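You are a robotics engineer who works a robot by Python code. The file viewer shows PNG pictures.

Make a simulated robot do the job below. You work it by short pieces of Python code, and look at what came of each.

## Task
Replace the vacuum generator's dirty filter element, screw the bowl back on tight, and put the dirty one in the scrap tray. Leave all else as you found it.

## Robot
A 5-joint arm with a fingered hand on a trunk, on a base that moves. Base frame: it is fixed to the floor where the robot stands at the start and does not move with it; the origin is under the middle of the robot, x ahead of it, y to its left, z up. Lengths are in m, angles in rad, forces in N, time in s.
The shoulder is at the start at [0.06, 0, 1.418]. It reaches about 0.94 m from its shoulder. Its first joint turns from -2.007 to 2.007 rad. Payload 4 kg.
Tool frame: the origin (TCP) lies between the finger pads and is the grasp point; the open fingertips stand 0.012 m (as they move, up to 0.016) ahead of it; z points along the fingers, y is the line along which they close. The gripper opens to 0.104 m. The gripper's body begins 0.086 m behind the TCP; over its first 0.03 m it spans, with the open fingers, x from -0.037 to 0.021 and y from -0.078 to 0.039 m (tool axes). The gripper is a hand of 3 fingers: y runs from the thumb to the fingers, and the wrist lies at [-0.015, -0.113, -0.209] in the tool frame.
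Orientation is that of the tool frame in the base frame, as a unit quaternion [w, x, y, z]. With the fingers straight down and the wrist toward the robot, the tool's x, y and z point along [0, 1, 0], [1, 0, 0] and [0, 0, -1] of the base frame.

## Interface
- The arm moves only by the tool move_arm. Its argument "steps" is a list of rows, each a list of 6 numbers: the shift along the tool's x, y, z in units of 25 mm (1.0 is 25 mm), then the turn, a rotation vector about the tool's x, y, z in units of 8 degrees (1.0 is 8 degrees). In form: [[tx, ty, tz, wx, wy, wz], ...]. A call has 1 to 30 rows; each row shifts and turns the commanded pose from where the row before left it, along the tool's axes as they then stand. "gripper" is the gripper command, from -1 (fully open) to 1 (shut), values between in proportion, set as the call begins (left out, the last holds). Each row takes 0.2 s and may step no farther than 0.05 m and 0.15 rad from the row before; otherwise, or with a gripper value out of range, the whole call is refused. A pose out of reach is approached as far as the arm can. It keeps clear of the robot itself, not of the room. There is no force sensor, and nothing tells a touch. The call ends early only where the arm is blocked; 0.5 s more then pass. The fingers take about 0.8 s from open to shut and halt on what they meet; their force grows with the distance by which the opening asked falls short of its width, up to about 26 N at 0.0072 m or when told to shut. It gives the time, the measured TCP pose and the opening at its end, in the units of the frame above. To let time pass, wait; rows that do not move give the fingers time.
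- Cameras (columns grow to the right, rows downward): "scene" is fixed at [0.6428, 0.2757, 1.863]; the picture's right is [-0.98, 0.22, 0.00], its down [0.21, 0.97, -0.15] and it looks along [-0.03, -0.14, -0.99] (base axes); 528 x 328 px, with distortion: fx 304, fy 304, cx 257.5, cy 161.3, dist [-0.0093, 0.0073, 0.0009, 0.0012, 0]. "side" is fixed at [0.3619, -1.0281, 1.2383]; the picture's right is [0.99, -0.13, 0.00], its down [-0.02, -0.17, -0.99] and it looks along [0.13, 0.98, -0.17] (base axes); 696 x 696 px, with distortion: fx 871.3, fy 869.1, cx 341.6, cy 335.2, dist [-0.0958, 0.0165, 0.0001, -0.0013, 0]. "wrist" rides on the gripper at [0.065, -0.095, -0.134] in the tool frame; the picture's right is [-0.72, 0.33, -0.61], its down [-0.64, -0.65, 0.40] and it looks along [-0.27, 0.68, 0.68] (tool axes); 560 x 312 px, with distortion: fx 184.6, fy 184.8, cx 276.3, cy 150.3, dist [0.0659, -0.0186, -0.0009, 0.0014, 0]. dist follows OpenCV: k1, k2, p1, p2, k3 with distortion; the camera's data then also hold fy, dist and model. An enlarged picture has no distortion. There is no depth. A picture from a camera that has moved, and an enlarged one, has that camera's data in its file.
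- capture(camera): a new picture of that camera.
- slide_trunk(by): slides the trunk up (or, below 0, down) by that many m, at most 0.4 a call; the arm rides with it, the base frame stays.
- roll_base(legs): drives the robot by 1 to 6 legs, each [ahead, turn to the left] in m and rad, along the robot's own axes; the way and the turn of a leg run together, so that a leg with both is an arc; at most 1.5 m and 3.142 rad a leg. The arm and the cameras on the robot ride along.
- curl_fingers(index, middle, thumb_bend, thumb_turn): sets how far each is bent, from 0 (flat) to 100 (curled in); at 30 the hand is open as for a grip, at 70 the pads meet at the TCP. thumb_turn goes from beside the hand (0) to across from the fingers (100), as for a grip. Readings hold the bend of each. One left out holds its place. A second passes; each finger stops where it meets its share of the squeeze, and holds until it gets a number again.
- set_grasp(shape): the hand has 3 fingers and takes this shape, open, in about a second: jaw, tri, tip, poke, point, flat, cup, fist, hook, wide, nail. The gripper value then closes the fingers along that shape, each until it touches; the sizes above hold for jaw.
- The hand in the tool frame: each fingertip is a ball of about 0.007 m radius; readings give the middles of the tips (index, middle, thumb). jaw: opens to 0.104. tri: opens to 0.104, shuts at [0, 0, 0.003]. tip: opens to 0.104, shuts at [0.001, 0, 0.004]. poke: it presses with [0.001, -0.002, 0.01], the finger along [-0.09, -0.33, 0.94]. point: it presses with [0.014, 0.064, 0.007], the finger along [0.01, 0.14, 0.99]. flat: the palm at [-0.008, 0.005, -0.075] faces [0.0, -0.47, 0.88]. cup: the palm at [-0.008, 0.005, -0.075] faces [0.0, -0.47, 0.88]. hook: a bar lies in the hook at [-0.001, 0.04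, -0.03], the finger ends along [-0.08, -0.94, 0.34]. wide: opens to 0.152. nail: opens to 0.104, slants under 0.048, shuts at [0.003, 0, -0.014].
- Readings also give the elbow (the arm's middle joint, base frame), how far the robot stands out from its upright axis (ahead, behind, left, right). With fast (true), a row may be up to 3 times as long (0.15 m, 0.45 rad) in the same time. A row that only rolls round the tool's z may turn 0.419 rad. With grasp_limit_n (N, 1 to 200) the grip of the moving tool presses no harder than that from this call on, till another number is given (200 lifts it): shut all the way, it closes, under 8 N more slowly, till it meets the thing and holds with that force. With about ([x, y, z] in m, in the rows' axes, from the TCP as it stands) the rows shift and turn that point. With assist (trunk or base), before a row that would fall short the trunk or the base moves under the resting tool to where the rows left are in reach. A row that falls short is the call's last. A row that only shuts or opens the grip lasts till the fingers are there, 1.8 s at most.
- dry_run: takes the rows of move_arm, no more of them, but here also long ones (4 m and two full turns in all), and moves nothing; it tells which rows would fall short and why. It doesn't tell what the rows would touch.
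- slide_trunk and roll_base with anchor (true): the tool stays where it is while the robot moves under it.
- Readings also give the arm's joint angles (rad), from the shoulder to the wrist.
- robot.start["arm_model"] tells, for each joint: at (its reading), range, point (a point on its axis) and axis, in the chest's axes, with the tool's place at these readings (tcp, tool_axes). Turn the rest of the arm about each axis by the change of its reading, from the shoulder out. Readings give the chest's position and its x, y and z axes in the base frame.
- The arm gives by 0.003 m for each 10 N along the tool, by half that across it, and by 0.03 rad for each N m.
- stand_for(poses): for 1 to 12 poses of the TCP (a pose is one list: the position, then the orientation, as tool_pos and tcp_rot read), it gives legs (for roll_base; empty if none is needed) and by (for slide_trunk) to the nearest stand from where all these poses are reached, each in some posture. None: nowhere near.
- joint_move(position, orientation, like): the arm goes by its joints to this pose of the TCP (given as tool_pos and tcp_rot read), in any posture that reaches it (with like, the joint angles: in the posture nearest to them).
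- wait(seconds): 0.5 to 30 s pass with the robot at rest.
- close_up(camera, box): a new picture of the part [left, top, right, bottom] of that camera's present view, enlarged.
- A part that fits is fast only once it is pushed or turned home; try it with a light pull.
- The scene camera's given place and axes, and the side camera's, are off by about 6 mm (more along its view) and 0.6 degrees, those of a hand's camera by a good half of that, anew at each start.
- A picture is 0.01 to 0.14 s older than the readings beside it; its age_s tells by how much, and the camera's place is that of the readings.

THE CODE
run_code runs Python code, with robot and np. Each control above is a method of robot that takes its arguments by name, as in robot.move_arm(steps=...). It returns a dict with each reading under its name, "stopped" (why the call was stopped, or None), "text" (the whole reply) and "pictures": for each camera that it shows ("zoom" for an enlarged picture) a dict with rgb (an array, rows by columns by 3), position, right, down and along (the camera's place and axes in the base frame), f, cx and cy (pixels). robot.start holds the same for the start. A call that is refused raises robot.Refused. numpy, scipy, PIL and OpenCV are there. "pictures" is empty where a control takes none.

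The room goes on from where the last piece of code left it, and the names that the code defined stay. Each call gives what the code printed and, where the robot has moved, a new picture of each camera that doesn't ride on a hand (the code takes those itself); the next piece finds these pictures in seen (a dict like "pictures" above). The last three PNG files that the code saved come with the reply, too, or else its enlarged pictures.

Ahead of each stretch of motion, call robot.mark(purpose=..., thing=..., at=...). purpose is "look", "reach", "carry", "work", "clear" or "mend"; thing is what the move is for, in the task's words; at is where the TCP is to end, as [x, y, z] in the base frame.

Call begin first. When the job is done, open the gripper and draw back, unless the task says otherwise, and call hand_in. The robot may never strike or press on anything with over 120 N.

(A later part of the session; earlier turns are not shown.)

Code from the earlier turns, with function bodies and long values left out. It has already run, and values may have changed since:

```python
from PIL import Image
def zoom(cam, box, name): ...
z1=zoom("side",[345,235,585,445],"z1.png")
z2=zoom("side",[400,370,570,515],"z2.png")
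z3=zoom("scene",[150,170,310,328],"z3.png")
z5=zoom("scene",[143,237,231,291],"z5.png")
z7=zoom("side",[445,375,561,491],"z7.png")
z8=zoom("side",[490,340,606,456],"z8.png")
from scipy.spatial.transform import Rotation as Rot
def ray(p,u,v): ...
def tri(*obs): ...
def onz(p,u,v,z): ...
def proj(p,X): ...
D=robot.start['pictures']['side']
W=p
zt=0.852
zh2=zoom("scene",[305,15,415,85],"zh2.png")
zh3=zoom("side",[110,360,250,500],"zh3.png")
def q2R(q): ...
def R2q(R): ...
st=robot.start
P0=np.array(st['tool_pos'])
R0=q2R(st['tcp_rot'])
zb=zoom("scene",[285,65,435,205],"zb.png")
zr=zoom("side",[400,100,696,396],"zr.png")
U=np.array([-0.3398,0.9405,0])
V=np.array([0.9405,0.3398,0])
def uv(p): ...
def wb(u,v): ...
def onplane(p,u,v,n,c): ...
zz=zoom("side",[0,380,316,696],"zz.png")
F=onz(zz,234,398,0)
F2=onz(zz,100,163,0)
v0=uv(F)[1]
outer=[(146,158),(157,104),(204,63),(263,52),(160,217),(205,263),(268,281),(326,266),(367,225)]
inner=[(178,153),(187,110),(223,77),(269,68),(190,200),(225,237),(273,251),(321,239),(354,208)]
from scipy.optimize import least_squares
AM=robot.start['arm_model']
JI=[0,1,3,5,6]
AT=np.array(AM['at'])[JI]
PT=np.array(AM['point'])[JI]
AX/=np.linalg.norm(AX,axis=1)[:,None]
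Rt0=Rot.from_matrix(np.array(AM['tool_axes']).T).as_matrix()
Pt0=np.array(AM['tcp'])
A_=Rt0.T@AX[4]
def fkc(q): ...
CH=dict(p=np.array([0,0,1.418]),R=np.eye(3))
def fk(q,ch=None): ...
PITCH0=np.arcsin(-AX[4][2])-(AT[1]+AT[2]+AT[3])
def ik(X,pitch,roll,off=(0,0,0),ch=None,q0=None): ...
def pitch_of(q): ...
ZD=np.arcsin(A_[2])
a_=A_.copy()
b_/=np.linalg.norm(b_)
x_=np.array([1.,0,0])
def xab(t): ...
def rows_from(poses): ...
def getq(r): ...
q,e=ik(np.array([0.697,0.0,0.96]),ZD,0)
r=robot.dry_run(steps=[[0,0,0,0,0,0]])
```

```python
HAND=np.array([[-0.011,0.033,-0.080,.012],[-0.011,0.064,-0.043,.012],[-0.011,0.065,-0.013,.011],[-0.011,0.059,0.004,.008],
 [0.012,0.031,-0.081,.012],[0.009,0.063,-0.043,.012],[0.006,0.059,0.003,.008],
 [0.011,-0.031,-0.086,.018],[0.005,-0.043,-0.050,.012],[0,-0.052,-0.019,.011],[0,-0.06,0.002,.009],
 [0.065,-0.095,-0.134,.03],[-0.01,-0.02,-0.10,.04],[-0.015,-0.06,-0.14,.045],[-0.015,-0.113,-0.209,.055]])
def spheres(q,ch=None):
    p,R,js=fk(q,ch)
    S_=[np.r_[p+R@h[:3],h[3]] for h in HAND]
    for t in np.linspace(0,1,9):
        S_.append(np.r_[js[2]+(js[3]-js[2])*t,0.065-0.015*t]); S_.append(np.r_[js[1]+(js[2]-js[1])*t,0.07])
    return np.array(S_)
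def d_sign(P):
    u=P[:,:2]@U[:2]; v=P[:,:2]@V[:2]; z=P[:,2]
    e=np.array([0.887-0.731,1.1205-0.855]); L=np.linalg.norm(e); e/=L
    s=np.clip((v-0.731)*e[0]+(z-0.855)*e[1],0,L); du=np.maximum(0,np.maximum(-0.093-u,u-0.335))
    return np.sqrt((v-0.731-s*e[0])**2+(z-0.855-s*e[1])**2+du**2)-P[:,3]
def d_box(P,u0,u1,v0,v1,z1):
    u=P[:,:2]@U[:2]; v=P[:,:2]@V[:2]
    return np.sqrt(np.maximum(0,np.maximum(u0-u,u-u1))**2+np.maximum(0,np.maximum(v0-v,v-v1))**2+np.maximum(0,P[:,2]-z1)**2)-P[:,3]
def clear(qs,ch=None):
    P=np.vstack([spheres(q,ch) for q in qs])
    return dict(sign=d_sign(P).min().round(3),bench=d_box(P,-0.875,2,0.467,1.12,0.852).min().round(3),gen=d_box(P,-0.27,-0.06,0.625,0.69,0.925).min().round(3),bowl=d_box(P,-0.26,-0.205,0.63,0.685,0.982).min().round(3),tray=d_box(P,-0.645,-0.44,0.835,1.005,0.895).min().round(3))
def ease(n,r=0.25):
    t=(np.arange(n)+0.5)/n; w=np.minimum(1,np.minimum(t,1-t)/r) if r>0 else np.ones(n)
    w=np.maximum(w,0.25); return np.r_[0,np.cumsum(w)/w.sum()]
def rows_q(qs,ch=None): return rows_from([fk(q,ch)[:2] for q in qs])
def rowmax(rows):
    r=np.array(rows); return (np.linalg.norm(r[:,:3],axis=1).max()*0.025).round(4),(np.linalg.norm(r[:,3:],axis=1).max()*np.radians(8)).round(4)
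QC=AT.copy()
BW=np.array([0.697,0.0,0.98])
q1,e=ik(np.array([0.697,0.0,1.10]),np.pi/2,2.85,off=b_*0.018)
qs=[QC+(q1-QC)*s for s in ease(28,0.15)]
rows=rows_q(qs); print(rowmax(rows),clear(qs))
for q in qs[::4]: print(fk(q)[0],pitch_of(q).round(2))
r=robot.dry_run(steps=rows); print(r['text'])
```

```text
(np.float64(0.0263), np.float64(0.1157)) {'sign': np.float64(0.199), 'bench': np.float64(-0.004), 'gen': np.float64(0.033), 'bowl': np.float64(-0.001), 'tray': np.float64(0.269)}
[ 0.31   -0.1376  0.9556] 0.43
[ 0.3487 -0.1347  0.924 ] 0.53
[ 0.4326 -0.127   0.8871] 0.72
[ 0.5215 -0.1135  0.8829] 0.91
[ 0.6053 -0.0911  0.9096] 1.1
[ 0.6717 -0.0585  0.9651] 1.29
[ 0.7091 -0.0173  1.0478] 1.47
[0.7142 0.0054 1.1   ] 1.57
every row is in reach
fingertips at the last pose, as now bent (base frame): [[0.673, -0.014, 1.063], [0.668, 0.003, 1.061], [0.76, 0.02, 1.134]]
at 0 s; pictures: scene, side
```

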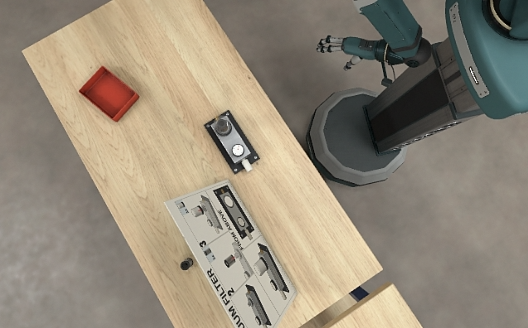

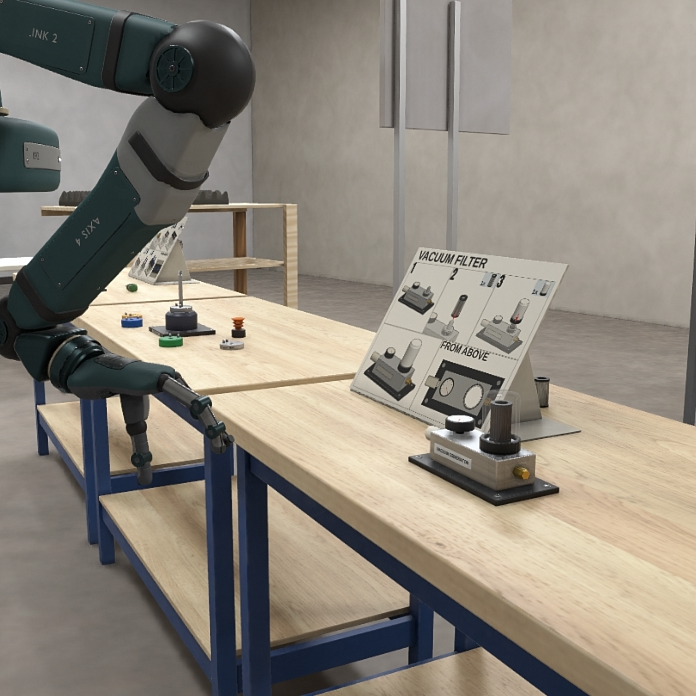

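```python
from scipy.interpolate import PchipInterpolator
def path(q0,wps,n,off=(0,0,0),r=0.25,ch=None,ts=None):
    "wps: list of (X,pitch,roll); smooth through them"
    off=np.array(off,float)
    p,R,_=fk(q0,ch); K=[np.r_[p+R@off,pitch_of(q0),q0[4]]]+[np.r_[X,pi_,ro] for X,pi_,ro in wps]; K=np.array(K)
    if ts is None:
        d=np.diff(K,axis=0); L=np.sqrt((d[:,:3]**2).sum(1)/0.05**2+(d[:,3:]**2).sum(1)/0.15**2*0.5); ts=np.r_[0,np.cumsum(L)/L.sum()]
    f=PchipInterpolator(ts,K) if len(K)>2 else (lambda s:K[0]+(K[1]-K[0])*s)
    qs=[np.array(q0)]
    for s in ease(n,r)[1:]:
        k=f(min(s,1.0)); q,e=ik(k[:3],k[3],k[4],off,ch,qs[-1]); assert e<1e-4,('unreachable',k,e); qs.append(q)
    return qs
LOG=[]
def show(r):
    global LAST
    LAST=r; LOG.append(r)
    print('stopped',r['stopped'],'t',r['time'],'pos',r['tool_pos'],'rot',r['tcp_rot'],'gap',r.get('finger_gap'),'bend',r.get('bend'))
    print(' q',getq(r),'pitch',pitch_of(getq(r)).round(4),'chest',r['chest position'],'base',r['robot x, y, heading'],'tips',r['fingertips'])
def go(qs,**kw):
    global QC
    rows=rows_q(qs); m=rowmax(rows); assert kw.get('fast') or (m[0]<0.05 and m[1]<0.15),m
    r=robot.move_arm(steps=rows,**kw); QC=qs[-1].copy(); show(r)
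    p,R,_=fk(QC); print(' cmd',p,'err',np.array(r['tool_pos'])-p,'roterr',Rot.from_matrix(q2R(r['tcp_rot'])@R.T).as_rotvec())
    return r
OFFB=b_*0.018
qs=path(QC,[(np.array([0.697,0.0,1.13]),np.pi/2,2.85)],27,off=OFFB,r=0.15)
rows=rows_q(qs); print(rowmax(rows),clear(qs),min(q[3] for q in qs),max(q[2] for q in qs))
r=robot.dry_run(steps=rows); print(r['text'])
if 'every row' in r['text'] and min(clear(qs).values())>0.02:
    robot.mark(purpose="reach",thing="filter bowl",at=[0.714,0.005,0.97])
    r=go(qs); print(r['text']); print(r['pictures'].keys())
```

```text
(np.float64(0.0205), np.float64(0.1167)) {'sign': np.float64(0.211), 'bench': np.float64(0.153), 'gen': np.float64(0.14), 'bowl': np.float64(0.091), 'tray': np.float64(0.34)} -2.0101 2.423674674549555
every row is in reach
fingertips at the last pose, as now bent (base frame): [[0.673, -0.014, 1.093], [0.668, 0.002, 1.091], [0.76, 0.02, 1.164]]
stopped None t 5.9 pos [0.7132, 0.005, 1.1299] rot [-0.255, 0.764, -0.562, 0.188] gap 0.1035 bend [30.0, 30.0, 30.0, 97.0]
 q [-0.016  1.052  1.18   0.909  2.854] pitch 1.5703 chest [0.0, 0.0005, 1.4186] base [0.0004, 0.0018, 0.003] tips [[0.0058, 0.0583, 0.0027], [-0.0111, 0.0589, 0.0043], [-0.0003, -0.0591, 0.0019]]
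 cmd [0.7142 0.0054 1.13  ] err [-0.001  -0.0004 -0.0001] roterr [-0.001   0.0007 -0.0045]
time: 5.9
tool_pos: [0.7132, 0.005, 1.1299]
tcp_rot: [-0.255, 0.764, -0.562, 0.188]
finger_gap: 0.1035
shape: jaw
bend: [30.0, 30.0, 30.0, 97.0]
fingertips: [[0.0058, 0.0583, 0.0027], [-0.0111, 0.0589, 0.0043], [-0.0003, -0.0591, 0.0019]]
joint angles: [-0.016, 1.052, 0.0, 1.18, 0.0, 0.909, 2.854]
elbow: [0.3706, 0.0072, 1.5525]
joints allow a turn about the tool's z of: [0.0, 0.0]
trunk travel left (down, up): [-0.931, 0.059]
robot x, y, heading: [0.0004, 0.0018, 0.003]
stands out: [0.774, 0.286, 0.326, 0.326]
chest position: [0.0, 0.0005, 1.4186]
chest axes: [[1.0, 0.0, -0.0001], [0.0, 1.0, -0.0002], [0.0001, 0.0002, 1.0]]
dict_keys([])
at 6 s; pictures: scene, side
```

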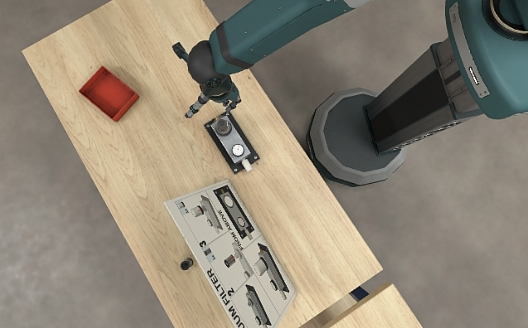

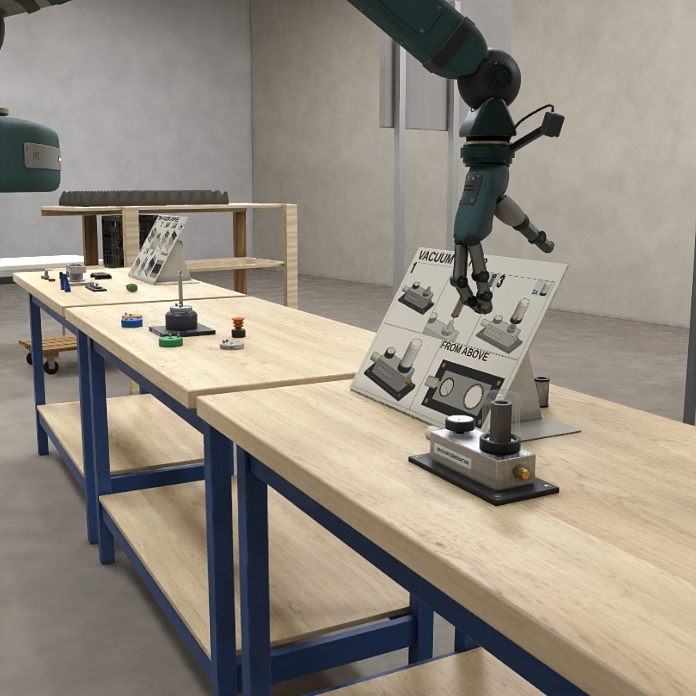

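```python
from PIL import ImageDraw
def tips_w(r=None):
    r=r or LAST; return np.array(r['tool_pos'])+np.array(r['fingertips'])@q2R(r['tcp_rot']).T
def zoomq(cam,box):
    return robot.close_up(camera=cam, box=[int(round(x)) for x in box])["pictures"]["zoom"]
def save(p,name,marks=None,scale=1):
    im=Image.fromarray(p['rgb'])
    if scale!=1: im=im.resize((int(im.width*scale),int(im.height*scale)),Image.LANCZOS)
    if marks is not None:
        d=ImageDraw.Draw(im)
        for m in np.atleast_2d(marks):
            x,y=(m+0.5)*scale-0.5; d.line([x-4,y,x+4,y],fill=(255,0,0)); d.line([x,y-4,x,y+4],fill=(255,0,0))
    im.save(name)
T=tips_w(); R1=LAST
a1=zoomq("side",[445,210,565,330]); save(a1,"a1.png",proj(a1,T)); print(proj(a1,T))
a2=zoomq("scene",[172,85,260,140]); save(a2,"a2.png",proj(a2,T),2); print(proj(a2,T))
w1=robot.capture(camera="wrist")["pictures"]["wrist"]; save(w1,"w1.png",proj(w1,np.vstack([T,[0.6981,0.0055,0.9657]])),2); print(proj(w1,T))
```

```text
[[239.6886 555.1467]
 [196.7707 552.7798]
 [591.4624 204.194 ]]
[[306.2087  94.125 ]
 [324.0398 127.6472]
 [ 89.6346 156.7223]]
[[284.3718 142.3001]
 [293.6352 151.8276]
 [242.9449 248.486 ]]
at 6 s; pictures: a1.png, a2.png, w1.png
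```

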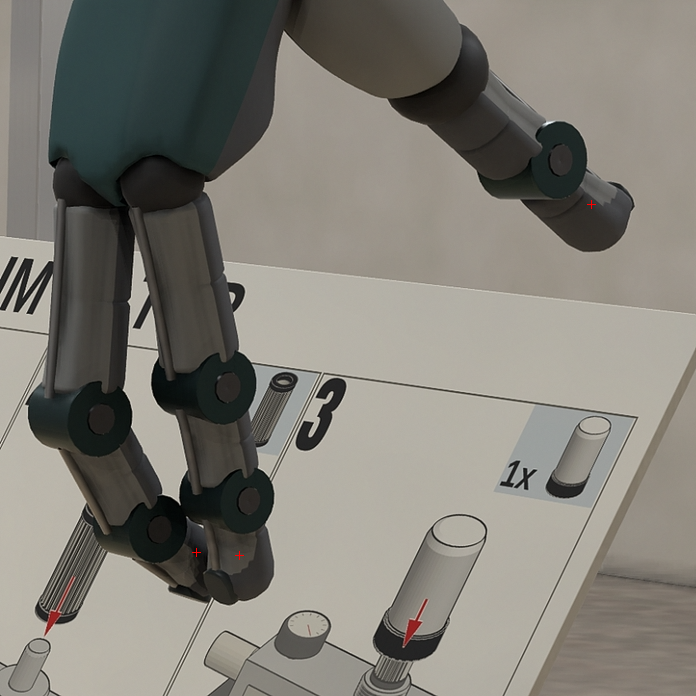

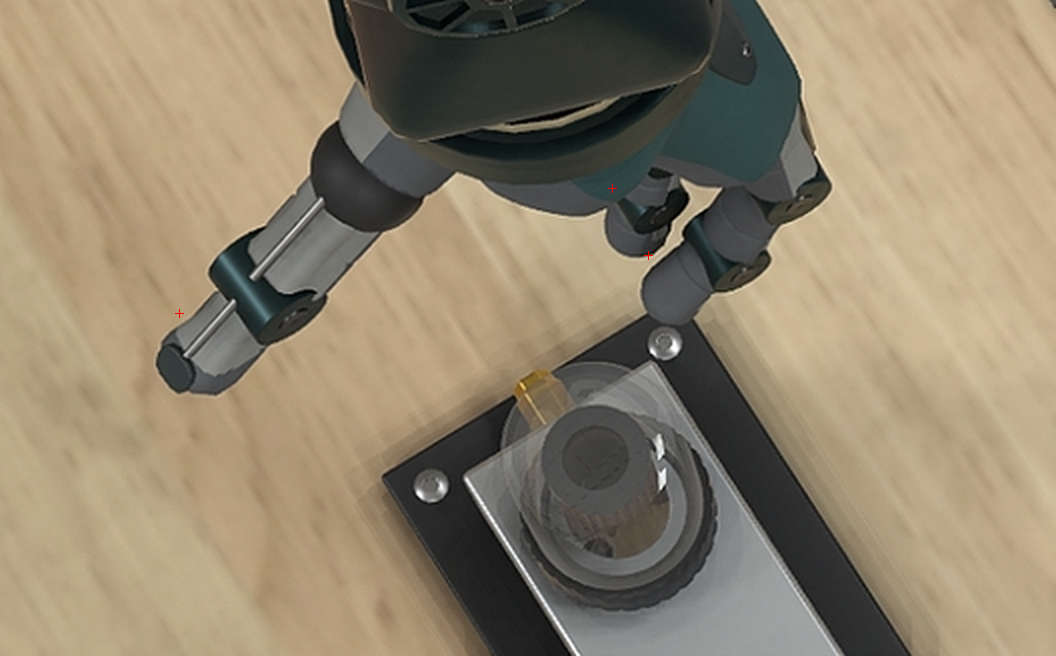

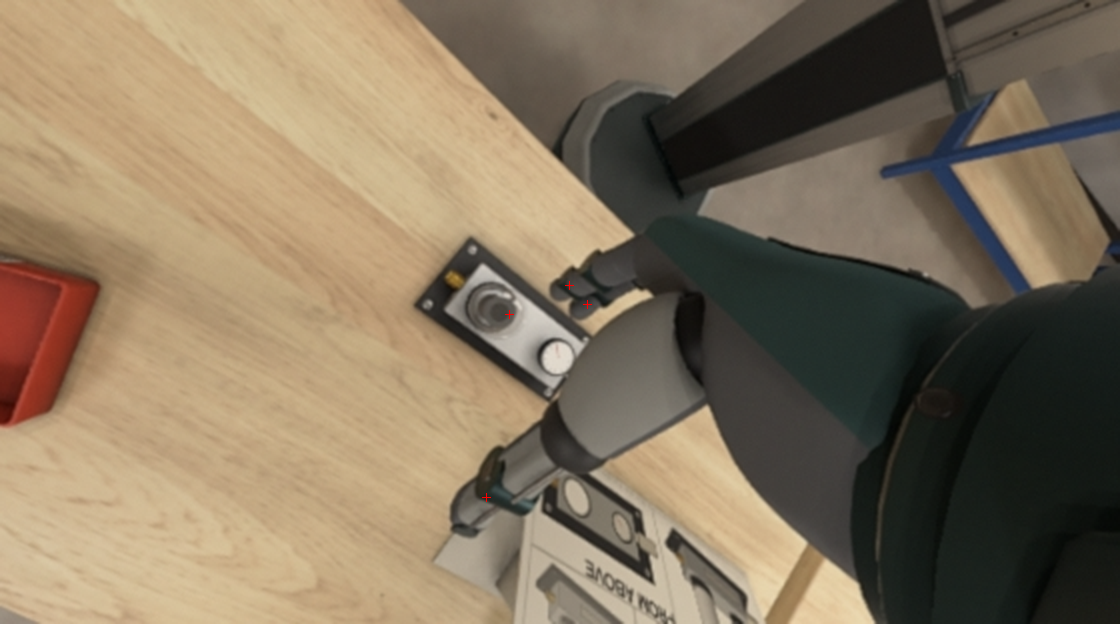

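```python
w2=zoomq("wrist",[195,110,335,205]); save(w2,"w2.png",proj(w2,T[:2]),2)
w3=zoomq("wrist",[190,222,300,284]); save(w3,"w3.png",proj(w3,T[2]),2)
a3=zoomq("scene",[190,105,278,177]); save(a3,"a3.png",None,2)
```

```text
at 6 s; pictures: w2.png, w3.png, a3.png
```

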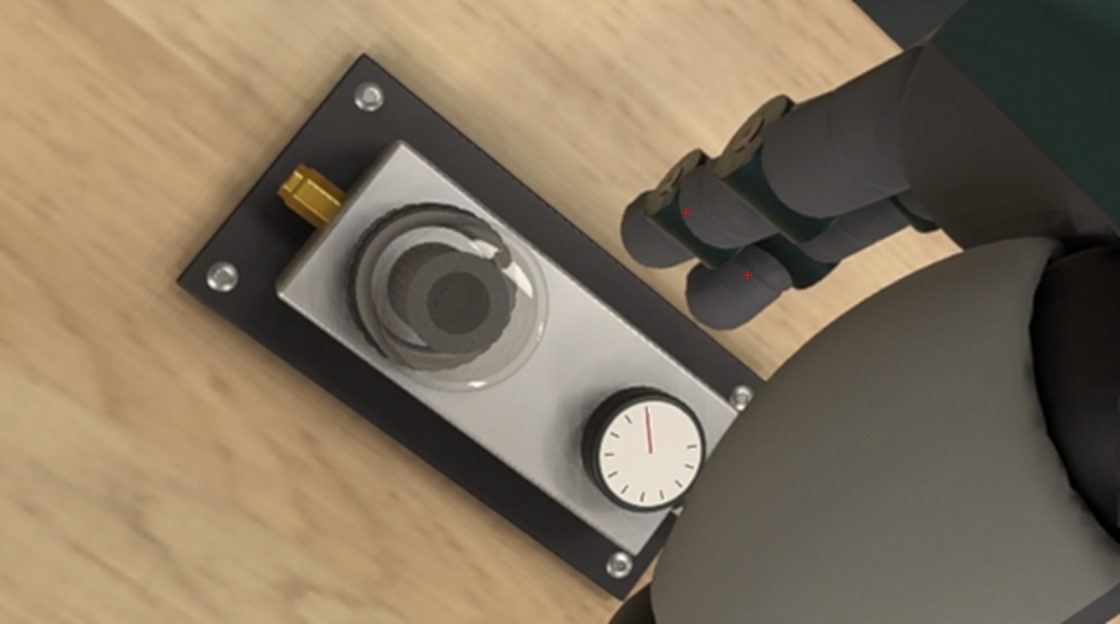

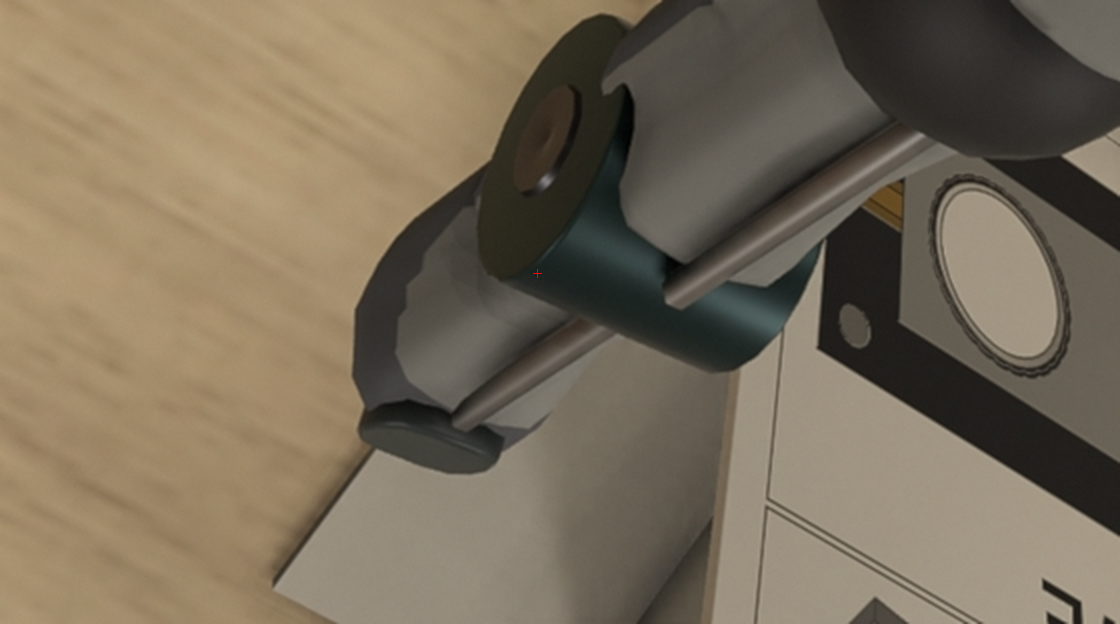

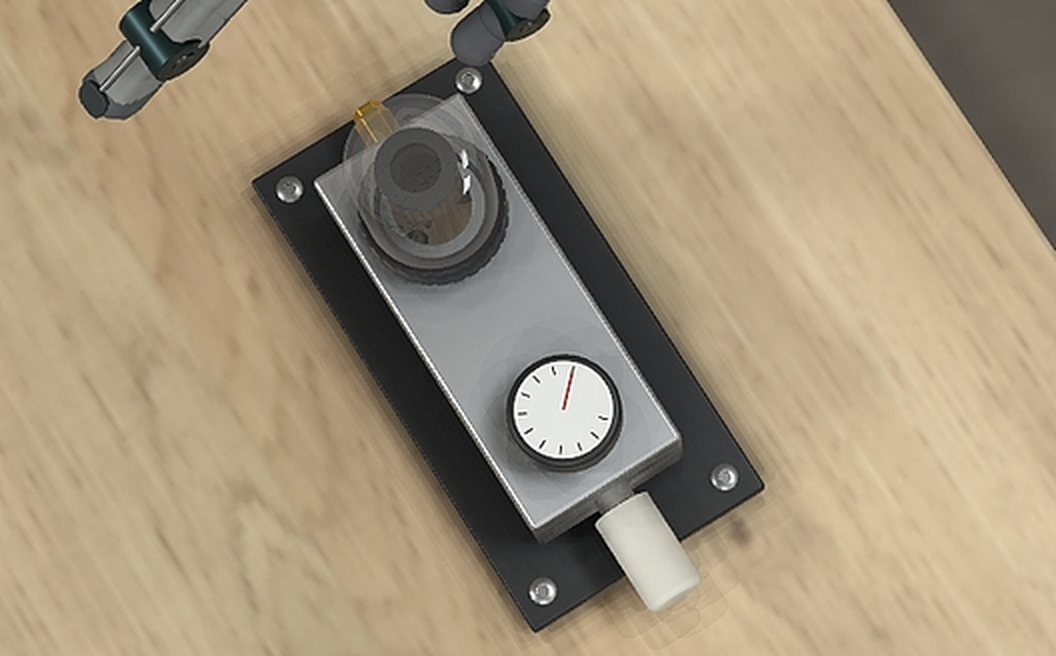

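```python
OBS=[]  # (cam, pic, u, v, target(name or xyz), sigma_px, state)
def ob(cam,p,u,v,t,sg=1.0,state=None,sc=1): OBS.append((cam,p,(u+0.5)/sc-0.5,(v+0.5)/sc-0.5,t,sg,state))
T0=tips_w(st)
ob('side',a1,241,566,T[0],3,'s1'); ob('side',a1,596,216,T[2],3,'s1'); ob('side',a1,195,565,T[1],6,'s1')
ob('scene',a2,637,226,T[0],1.5,'s1',2); ob('scene',a2,673,292,T[1],1.5,'s1',2); ob('scene',a2,207,358,T[2],2,'s1',2)
ob('wrist',w2,657,231,T[0],1.5,'s1',2); ob('wrist',w2,722,293,T[1],1.5,'s1',2); ob('wrist',w3,470,325,T[2],6,'s1',2)
ob('side',zh3,535,430,T0[1],4,'s0'); ob('side',zh3,175,585,T0[2],4,'s0'); ob('scene',zh2,68,162,T0[0],2,'s0'); ob('scene',zh2,196,250,T0[2],2,'s0'); ob('scene',zh2,73,143,T0[1],2,'s0')
for n,cs,cc,cw in [('b1',(397,562),(468,80),(369,96)),('b2',(600,521),(289,189),(222,276)),('b3',(75,401),(724,477),(742,397)),('b4',None,(542,591),(619,565)),
                   ('gauge',(237,258),(563,409),(651,452)),('bc1',(396,422),(462,96),(401,143)),('bc2',(552,393),(315,183),(279,294))]:
    if cs: ob('side',z2,*cs,n,1.5 if n!='gauge' else 8)
    ob('scene',a3,*cc,n,0.7,None,2); ob('wrist',w2,*cw,n,0.7,'s1',2)
ob('side',z7,335,163,'top',1.5); ob('scene',a3,414,167,'top',0.7,None,2); ob('wrist',w2,458,302,'top',0.7,'s1',2)
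ob('side',z8,307,229,'new',1.5); ob('scene',z5,252,173,'new',1)
ob('side',z8,545,541,'sb',2); ob('wrist',w3,275,585,'sb',2,'s1',2)
ob('side',z1,644,128,'st',3); ob('scene',z3,126,67,'st',1.5)
ob('side',z1,14,488,'sf',3); ob('scene',z3,404,255,'sf',1.5)
CAL={c:np.zeros(6) for c in('scene','side','wrist')}; LM={}; SD={}; SPRI={}; SPOS={'s0':P0,'s1':np.array(R1['tool_pos'])}
def corr(p,c,sd=None,piv=None):
    Rm=np.array([p['right'],p['down'],p['along']]).T; Rm=Rot.from_matrix(Rm).as_matrix()
    pos=np.array(p['position'])+Rm@c[:3]; Rm=Rm@Rot.from_rotvec(c[3:]).as_matrix()
    if sd is not None:
        Rs=Rot.from_rotvec(sd[3:]).as_matrix(); pos=piv+Rs@(pos-piv)+sd[:3]; Rm=Rs@Rm
    o=dict(p); o.update(position=pos,right=Rm[:,0],down=Rm[:,1],along=Rm[:,2]); return o
def C(p,cam,state=None):
    return corr(p,CAL[cam],SD.get(state) if cam=='wrist' else None,SPOS.get(state))
EXTRA=[]
def bundle(verbose=True):
    names=sorted({o[4] for o in OBS if isinstance(o[4],str)}); states=sorted({o[6] for o in OBS if o[6]})
    for n in names:
        if n not in LM: LM[n]=tri(*[(C(o[1],o[0]),o[2],o[3]) for o in OBS if isinstance(o[4],str) and o[4]==n])[0]
    cams=['scene','side','wrist']
    x0=np.r_[np.concatenate([CAL[c] for c in cams]),np.concatenate([LM[n] for n in names]),np.concatenate([SD.get(s,np.zeros(6)) for s in states])]
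    def un(x):
        k=18+3*len(names)
        return {c:x[6*i:6*i+6] for i,c in enumerate(cams)},{n:x[18+3*i:21+3*i] for i,n in enumerate(names)},{s:x[k+6*i:k+6*i+6] for i,s in enumerate(states)}
    def res(x):
        c,l,s=un(x); out=[]
        for cam,p,u,v,t,sg,state in OBS:
            pp=corr(p,c[cam],s[state] if cam=='wrist' else None,SPOS.get(state))
            if isinstance(t,str): X=l[t]
            else: X=SPOS[state]+Rot.from_rotvec(s[state][3:]).apply(t-SPOS[state])+s[state][:3]
            out+=list((proj(pp,X)-[u,v])/sg)
        for cam in cams:
            k=0.6 if cam=='wrist' else 1
            out+=list(c[cam]/(k*np.array([.005,.005,.009,.008,.008,.008])))
        for n in states: out+=list(s[n]/SPRI.get(n,np.array([.0005]*3+[.002]*3)))
        for f in EXTRA: out+=list(f(l))
        return np.array(out)
    s=least_squares(res,x0,x_scale=0.001,loss='soft_l1',f_scale=2)
    c,l,sd=un(s.x); CAL.update(c);LM.update(l);SD.update(sd)
    cov=np.linalg.inv(s.jac.T@s.jac); sig=np.sqrt(np.diag(cov))
    if verbose:
        for k in cams: print(k,CAL[k])
        for i,n in enumerate(names): print(n,LM[n],sig[18+3*i:21+3*i])
        for n in states: print(n,SD[n])
        rr=res(s.x)[:2*len(OBS)].reshape(-1,2)
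        print('rms',np.sqrt((rr**2).mean()).round(2),[(i,OBS[i][0],OBS[i][4] if isinstance(OBS[i][4],str) else 'tip',rr[i].round(1)) for i in range(len(OBS)) if np.abs(rr[i]).max()>2])
EXTRA.append(lambda l:[(l[k][2]-l['b1'][2])/0.0003 for k in('b2','b3','b4')]+[(l['bc1'][2]-l['bc2'][2])/0.0004])
bundle()
```

```text
scene [-0.0031 -0.0033  0.0006  0.0055 -0.0029  0.0032]
side [-0.0018  0.0036  0.0044  0.005   0.0021 -0.003 ]
wrist [ 0.0044 -0.0035  0.     -0.0015  0.002  -0.0013]
b1 [ 0.6788 -0.0605  0.8698] [0.0007 0.0009 0.0009]
b2 [ 0.7518 -0.0341  0.8699] [0.0008 0.001  0.0009]
b3 [0.6184 0.1063 0.8697] [0.0008 0.0011 0.0009]
b4 [0.6919 0.1327 0.8698] [0.0009 0.0012 0.0009]
bc1 [ 0.682  -0.0429  0.9075] [0.0007 0.0009 0.0008]
bc2 [ 0.7386 -0.0227  0.9077] [0.0008 0.0009 0.0008]
gauge [0.6687 0.081  0.9284] [0.0007 0.0009 0.0014]
new [0.8992 0.3896 0.9106] [0.0015 0.0022 0.0018]
sb [0.9032 0.2191 0.8637] [0.0016 0.0026 0.0018]
sf [0.5851 0.5527 0.8633] [0.0021 0.0034 0.0031]
st [0.8645 0.2084 1.1256] [0.0017 0.002  0.0019]
top [ 0.6987 -0.0014  0.9706] [0.0006 0.0008 0.0007]
s0 [ 0.     -0.0001  0.0002  0.0001 -0.     -0.0002]
s1 [-0.      0.0001 -0.0002  0.0003  0.      0.0003]
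rms 0.49 [(29, 'scene', 'bc1', array([-2.3, -0.1]))]
at 6 s; pictures: none, as the robot has not moved
```

```python
AXY=LM['top'][:2].copy()
def onaxis(p,u,v,xy):
    "intersect pixel ray with vertical plane through xy facing the camera -> (lateral, z)"
    o,d=ray(p,u,v); n=np.r_[np.array(xy)-o[:2],0]; n/=np.linalg.norm(n); X=o+d*((np.r_[xy,0]-o)@n)/(d@n)
    return np.array([(X[:2]-xy)@np.array([n[1],-n[0]]),X[2]])
c7=C(z7,'side')
for n,c in dict(bowlL=(223,135),bowlR=(450,140),topL=(245,100),topR=(428,104),colTL=(206,372),colTR=(453,380),colBL=(205,435),colBR=(450,445),elL=(270,163),elR=(403,167),holeL=(294,163),holeR=(376,165),elbL=(263,380),elbR=(396,385),bowlLL=(219,340),bowlRL=(441,350)).items():
    print(n,onaxis(c7,*c,AXY))
robot.mark(purpose="reach",thing="filter bowl",at=[0.716,0.004,0.975])
r=robot.curl_fingers(index=20,middle=20,thumb_bend=56); show(r); print(xab(r['fingertips']))
T=tips_w()
a4=zoomq("side",[445,210,565,330]); save(a4,"a4.png",proj(C(a4,'side'),T))
```

```text
bowlL [-0.0237  0.9755]
bowlR [0.0235 0.9767]
topL [-0.0194  0.9834]
topR [0.0187 0.9843]
colTL [-0.0258  0.9233]
colTR [0.026  0.9246]
colBL [-0.0256  0.9093]
colBR [0.0259 0.9102]
elL [-0.0137  0.9699]
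elR [0.014  0.9704]
holeL [-0.0087  0.9702]
holeR [0.0084 0.9706]
elbL [-0.0137  0.9222]
elbR [0.0142 0.9228]
bowlLL [-0.0232  0.9305]
bowlRL [0.0233 0.931 ]
stopped None t 7.0 pos [0.7129, 0.0049, 1.1299] rot [-0.255, 0.764, -0.561, 0.188] gap 0.0858 bend [20.0, 20.0, 58.0, 97.0]
 q [-0.016  1.052  1.182  0.908  2.852] pitch 1.5713 chest [-0.0001, 0.0004, 1.4186] base [0.0004, 0.0018, 0.003] tips [[0.0087, 0.0729, -0.0036], [-0.0106, 0.076, 0.0007], [0.0048, -0.0273, 0.0034]]
[[ 0.0087  0.041   0.0604]
 [-0.0106  0.0463  0.0603]
 [ 0.0048 -0.0137 -0.0238]]
at 7 s; pictures: scene, side, a4.png
```

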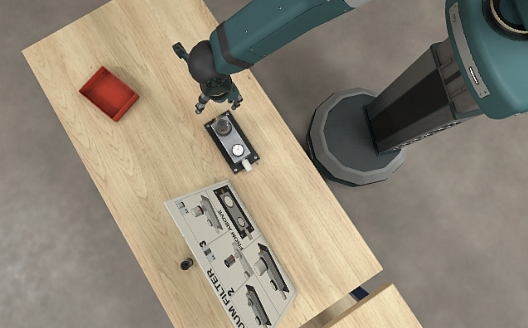

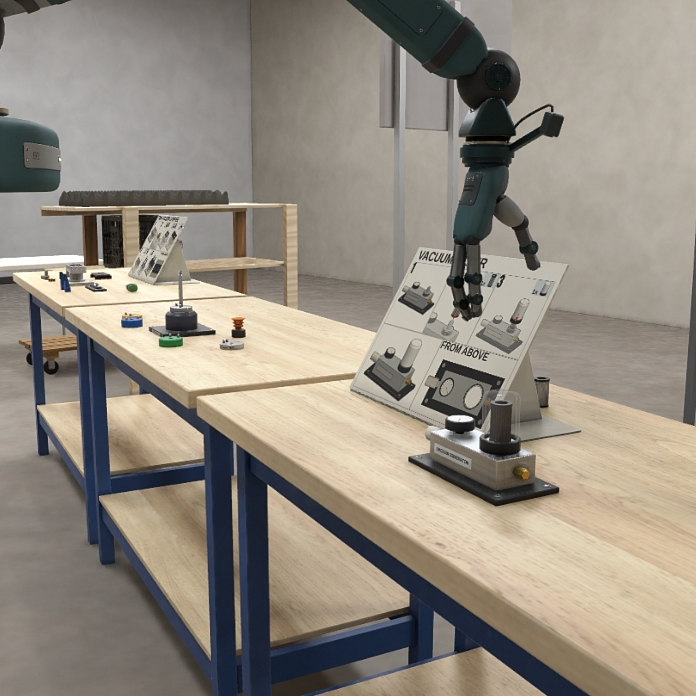

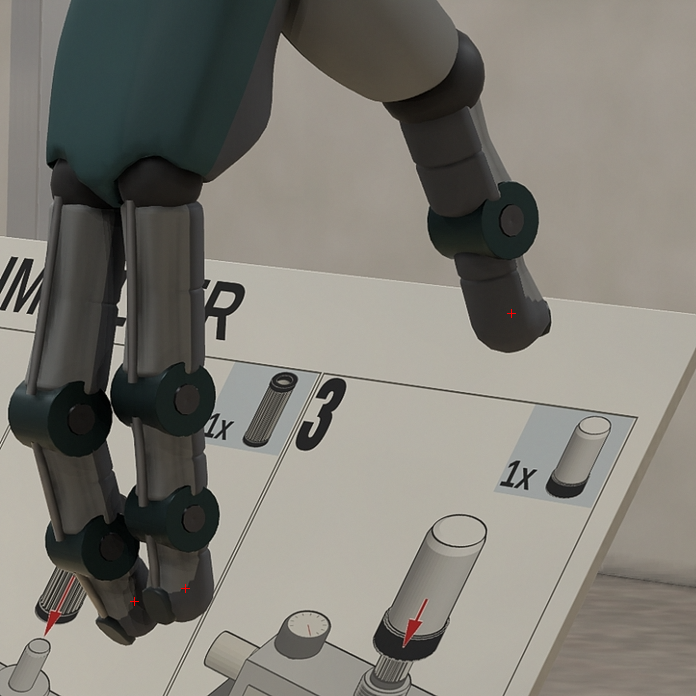

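```python
r=robot.slide_trunk(by=-0.12); show(r)
CH['p']=np.array([0,0,1.418-0.12])
print(fk(QC)[0])
OFFB=b_*0.023+x_*(-0.0005)
qs=path(QC,[(np.r_[AXY,0.992],np.pi/2,2.85),(np.r_[AXY,0.9735],np.pi/2,2.85)],6,off=OFFB)
r=go(qs); print(r['text'])
T=tips_w(); print(T, np.linalg.norm(T[:,:2]-AXY,axis=1))
a5=zoomq("side",[440,350,560,470]); save(a5,"a5.png",proj(C(a5,'side'),T))
w5=zoomq("wrist",[190,110,350,230]); save(w5,"w5.png",proj(C(w5,'wrist'),np.vstack([T,LM['top']])),2)
```

```text
stopped None t 9.0 pos [0.7133, 0.0066, 1.0093] rot [-0.257, 0.764, -0.561, 0.188] gap 0.0851 bend [19.0, 20.0, 58.0, 97.0]
 q [-0.016  1.051  1.183  0.906  2.852] pitch 1.5693 chest [0.0004, -0.0006, 1.298] base [0.0004, 0.0018, 0.003] tips [[0.0087, 0.0729, -0.0036], [-0.0106, 0.076, 0.0007], [0.0048, -0.0273, 0.0034]]
[0.7142 0.0054 1.01  ]
stopped None t 10.4 pos [0.7209, 0.0051, 0.974] rot [-0.256, 0.765, -0.561, 0.187] gap 0.0851 bend [19.0, 20.0, 58.0, 97.0]
 q [-0.016  1.143  1.114  0.883  2.852] pitch 1.5693 chest [0.0005, -0.0005, 1.298] base [0.0004, 0.0018, 0.003] tips [[0.0087, 0.0729, -0.0036], [-0.0106, 0.076, 0.0007], [0.0048, -0.0273, 0.0034]]
 cmd [0.7208 0.0051 0.9735] err [0.0001 0.     0.0005] roterr [ 0.0008  0.001  -0.0003]
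time: 10.4
tool_pos: [0.7209, 0.0051, 0.974]
tcp_rot: [-0.256, 0.765, -0.561, 0.187]
finger_gap: 0.0851
shape: fingers
bend: [19.0, 20.0, 58.0, 97.0]
fingertips: [[0.0087, 0.0729, -0.0036], [-0.0106, 0.076, 0.0007], [0.0048, -0.0273, 0.0034]]
joint angles: [-0.016, 1.143, 0.0, 1.114, 0.0, 0.883, 2.852]
elbow: [0.3838, 0.0048, 1.4042]
joints allow a turn about the tool's z of: [0.0, 0.0]
trunk travel left (down, up): [-0.811, 0.179]
robot x, y, heading: [0.0004, 0.0018, 0.003]
stands out: [0.757, 0.286, 0.326, 0.326]
chest position: [0.0005, -0.0005, 1.298]
chest axes: [[1.0, 0.0, -0.0001], [0.0, 1.0, -0.0001], [0.0001, 0.0001, 1.0]]
[[ 0.6659 -0.0213  0.933 ]
 [ 0.6602 -0.0029  0.9278]
 [ 0.7451  0.0077  0.9877]] [0.0384 0.0385 0.0473]
at 10 s; pictures: scene, side, a5.png, w5.png
```

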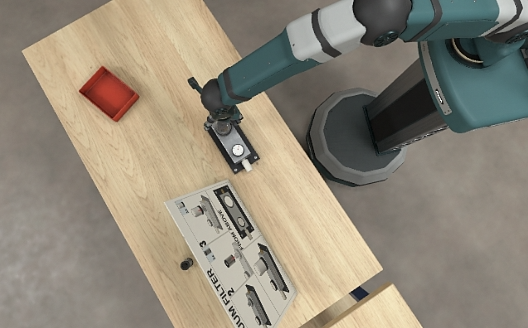

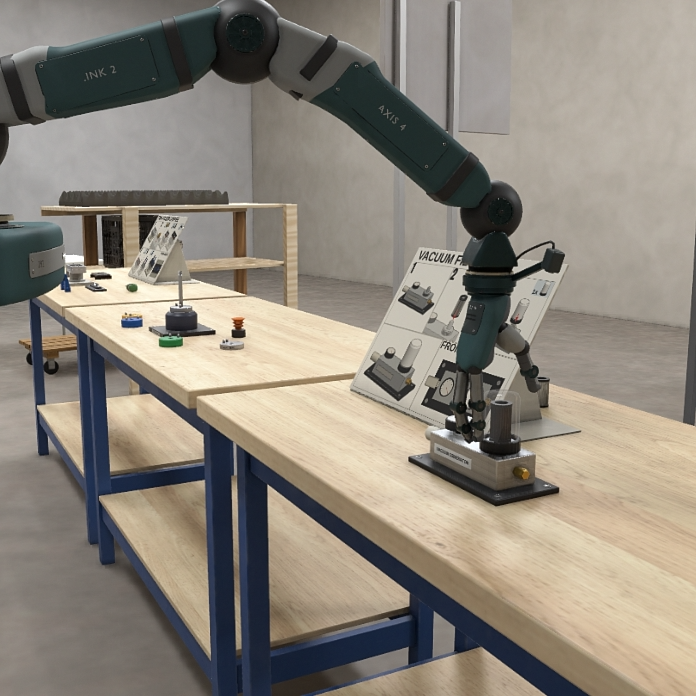

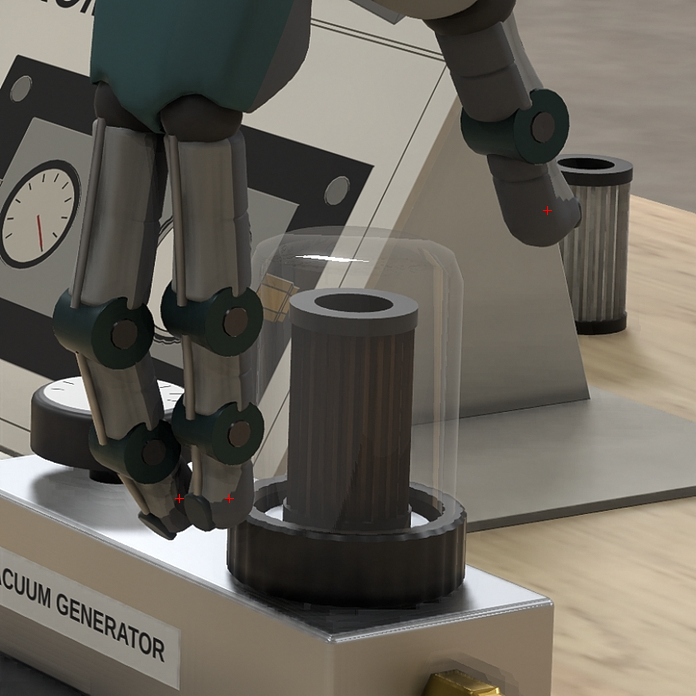

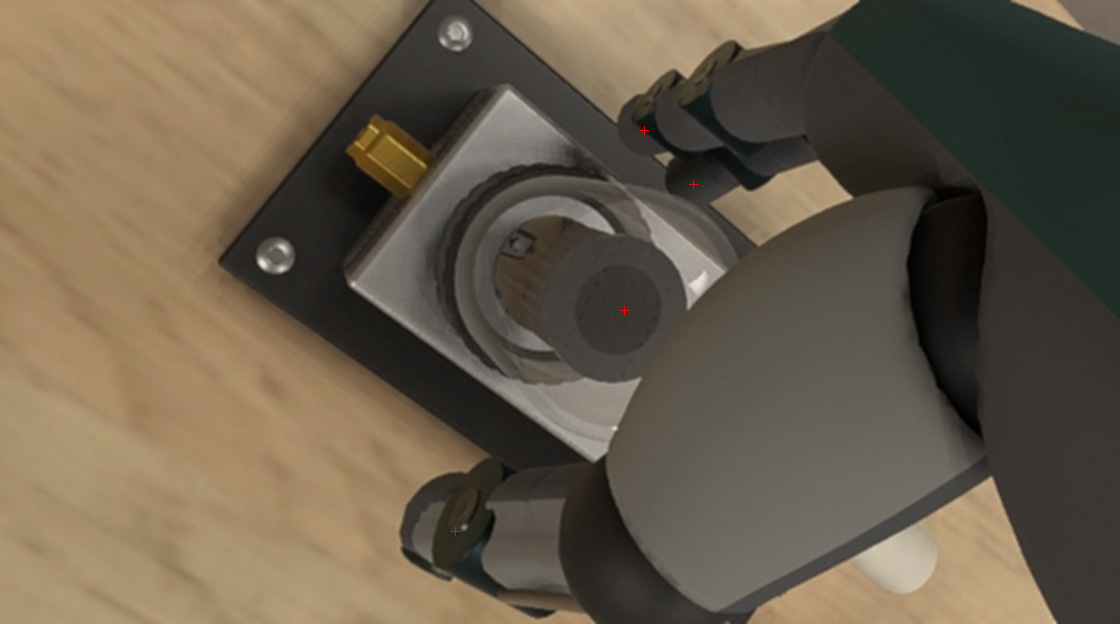

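```python
r=robot.curl_fingers(index=38,middle=38,thumb_bend=84); show(r); print(r['text']); print(xab(r['fingertips']))
T=tips_w(); print(T, np.linalg.norm(T[:,:2]-AXY,axis=1))
a6=zoomq("side",[440,350,560,470]); save(a6,"a6.png",proj(C(a6,'side'),T))
w6=zoomq("wrist",[190,110,350,230]); save(w6,"w6.png",proj(C(w6,'wrist'),np.vstack([T,LM['top']])),2)
```

```text
stopped None t 11.4 pos [0.7202, 0.0037, 0.9734] rot [-0.253, 0.767, -0.56, 0.184] gap 0.0514 bend [31.0, 28.0, 62.0, 97.0]
 q [-0.014  1.152  1.1    0.902  2.847] pitch 1.5833 chest [0.0005, -0.0005, 1.2991] base [0.0004, 0.0018, 0.003] tips [[0.0072, 0.0599, 0.0019], [-0.0117, 0.062, 0.0044], [0.0078, -0.0057, 0.0003]]
time: 11.4
tool_pos: [0.7202, 0.0037, 0.9734]
tcp_rot: [-0.253, 0.767, -0.56, 0.184]
finger_gap: 0.0514
shape: fingers
bend: [31.0, 28.0, 62.0, 97.0]
fingertips: [[0.0072, 0.0599, 0.0019], [-0.0117, 0.062, 0.0044], [0.0078, -0.0057, 0.0003]]
joint angles: [-0.014, 1.152, 0.0, 1.1, 0.0, 0.902, 2.847]
elbow: [0.3834, 0.0037, 1.4032]
trunk travel left (down, up): [-0.811, 0.179]
robot x, y, heading: [0.0004, 0.0018, 0.003]
stands out: [0.755, 0.286, 0.326, 0.326]
chest position: [0.0005, -0.0005, 1.2991]
chest axes: [[1.0, -0.0001, -0.0005], [0.0001, 1.0, 0.0], [0.0005, 0.0, 1.0]]
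[[ 0.0072  0.0376  0.0467]
 [-0.0117  0.0408  0.0469]
 [ 0.0078 -0.0032 -0.0047]]
[[ 0.6776 -0.0175  0.9363]
 [ 0.6716  0.0005  0.933 ]
 [ 0.7271 -0.0023  0.9765]] [0.0265 0.0271 0.0284]
at 11 s; pictures: scene, side, a6.png, w6.png
```

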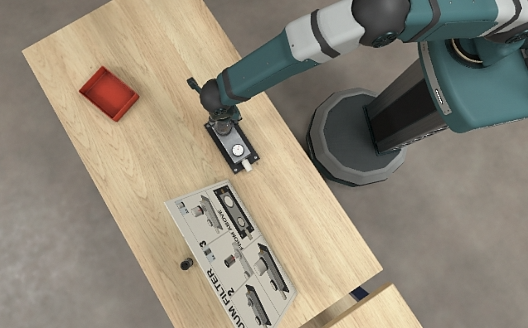

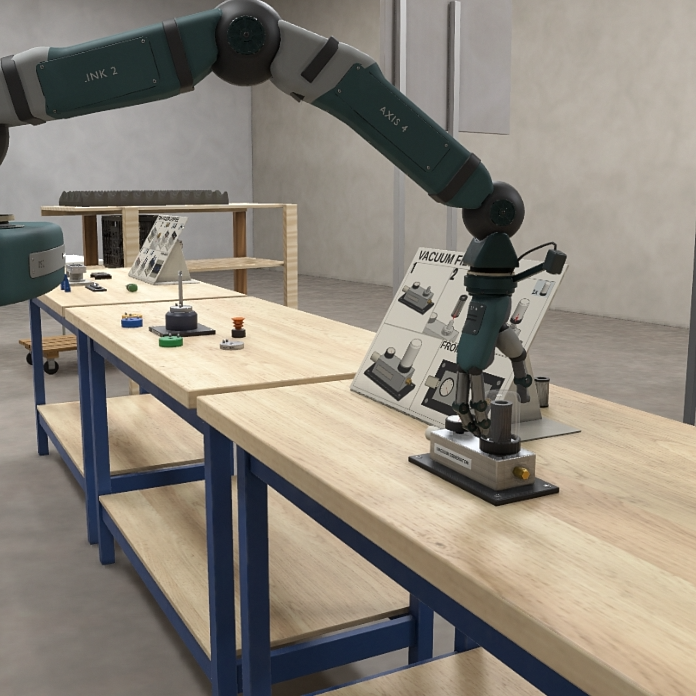

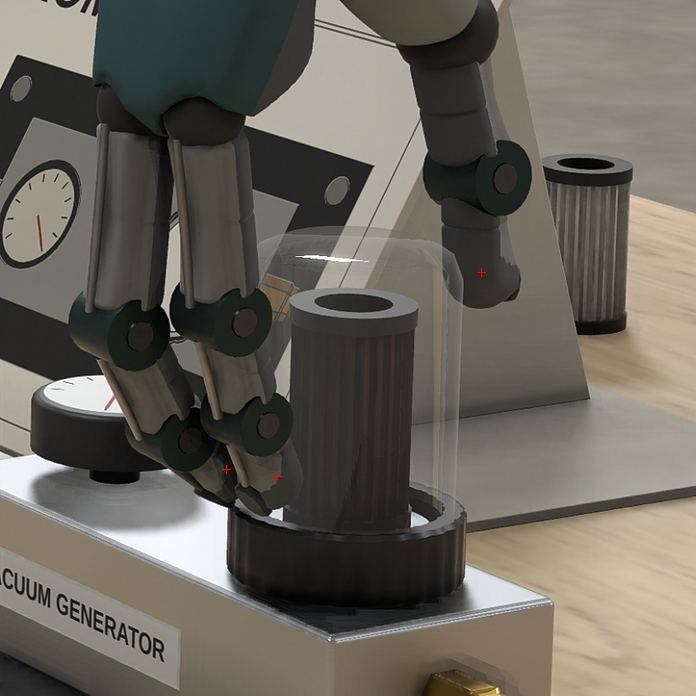

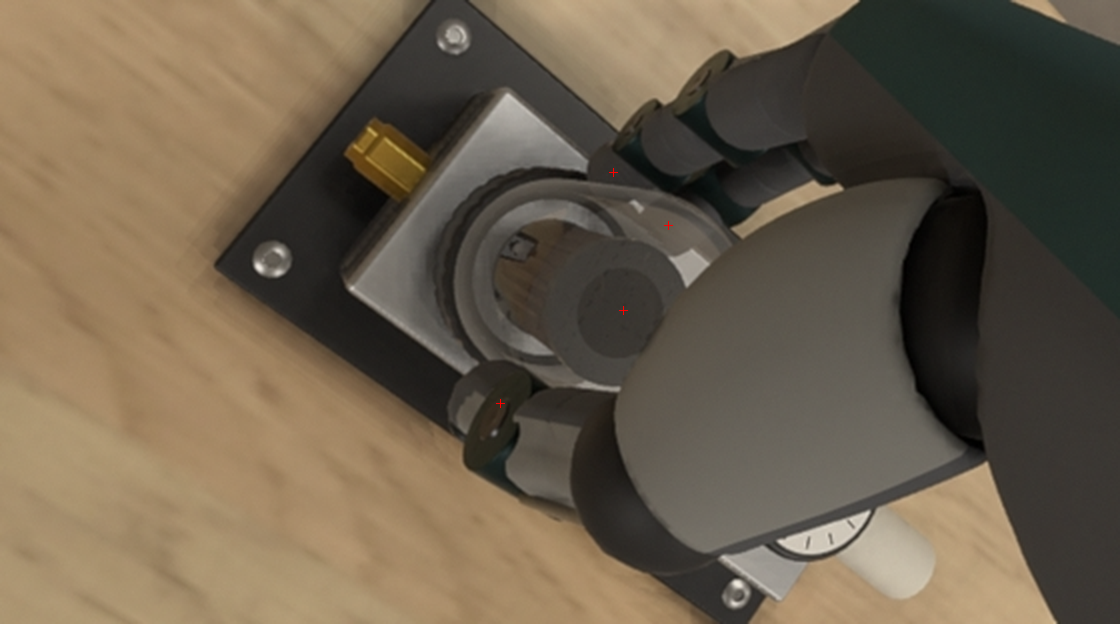

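```python
OFFB=b_*0.0222+x_*(-0.0005)
def turn(dq,dz,n,r=0.2,xy=None,**kw):
    p,R,_=fk(QC); X=p+R@OFFB
    qs=path(QC,[(np.r_[AXY if xy is None else xy,X[2]+dz],np.pi/2,QC[4]+dq)],n,off=OFFB,r=r)
    return qs
qs=turn(-1.4,0.0005,14)
print(rowmax(rows_q(qs)),clear(qs)); print(robot.dry_run(steps=rows_q(qs))['text'])
robot.mark(purpose="work",thing="filter bowl (unscrew)",at=[float(x) for x in fk(qs[-1])[0]])
r=go(qs); print(xab(r['fingertips']))
T=tips_w(); print(T, np.linalg.norm(T[:,:2]-AXY,axis=1))
a7=zoomq("side",[440,350,560,470]); save(a7,"a7.png",proj(C(a7,'side'),T))
w7=zoomq("wrist",[190,110,350,230]); save(w7,"w7.png",proj(C(w7,'wrist'),np.vstack([T,LM['top']])),2)
w7f=robot.capture(camera="wrist")["pictures"]["wrist"]; save(w7f,"w7f.png",None,2)
```

```text
(np.float64(0.0027), np.float64(0.1201)) {'sign': np.float64(0.128), 'bench': np.float64(0.075), 'gen': np.float64(0.002), 'bowl': np.float64(-0.008), 'tray': np.float64(0.234)}
every row is in reach
fingertips at the last pose, as now bent (base frame): [[0.708, -0.025, 0.936], [0.689, -0.027, 0.933], [0.704, 0.027, 0.977]]
stopped None t 14.5 pos [0.6978, 0.0224, 0.9739] rot [-0.317, 0.947, 0.044, -0.017] gap 0.0515 bend [29.0, 29.0, 78.0, 95.0]
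 q [0.024 1.159 1.082 0.904 1.454] pitch 1.5743 chest [0.0001, -0.0, 1.2991] base [0.0004, 0.0018, 0.003] tips [[0.004, 0.0626, 0.0006], [-0.0144, 0.0596, 0.0036], [0.0126, -0.0041, -0.0011]]
 cmd [0.6971 0.0208 0.974 ] err [ 0.0007  0.0016 -0.0001] roterr [ 0.0001  0.0043 -0.0014]
[[ 0.004   0.0382  0.0496]
 [-0.0144  0.0387  0.0454]
 [ 0.0126 -0.0033 -0.0026]]
[[ 0.7063 -0.0266  0.9357]
 [ 0.6876 -0.0242  0.9352]
 [ 0.7101  0.0262  0.9772]] [0.0264 0.0254 0.0298]
at 15 s; pictures: scene, side, a7.png, w7.png, w7f.png
```

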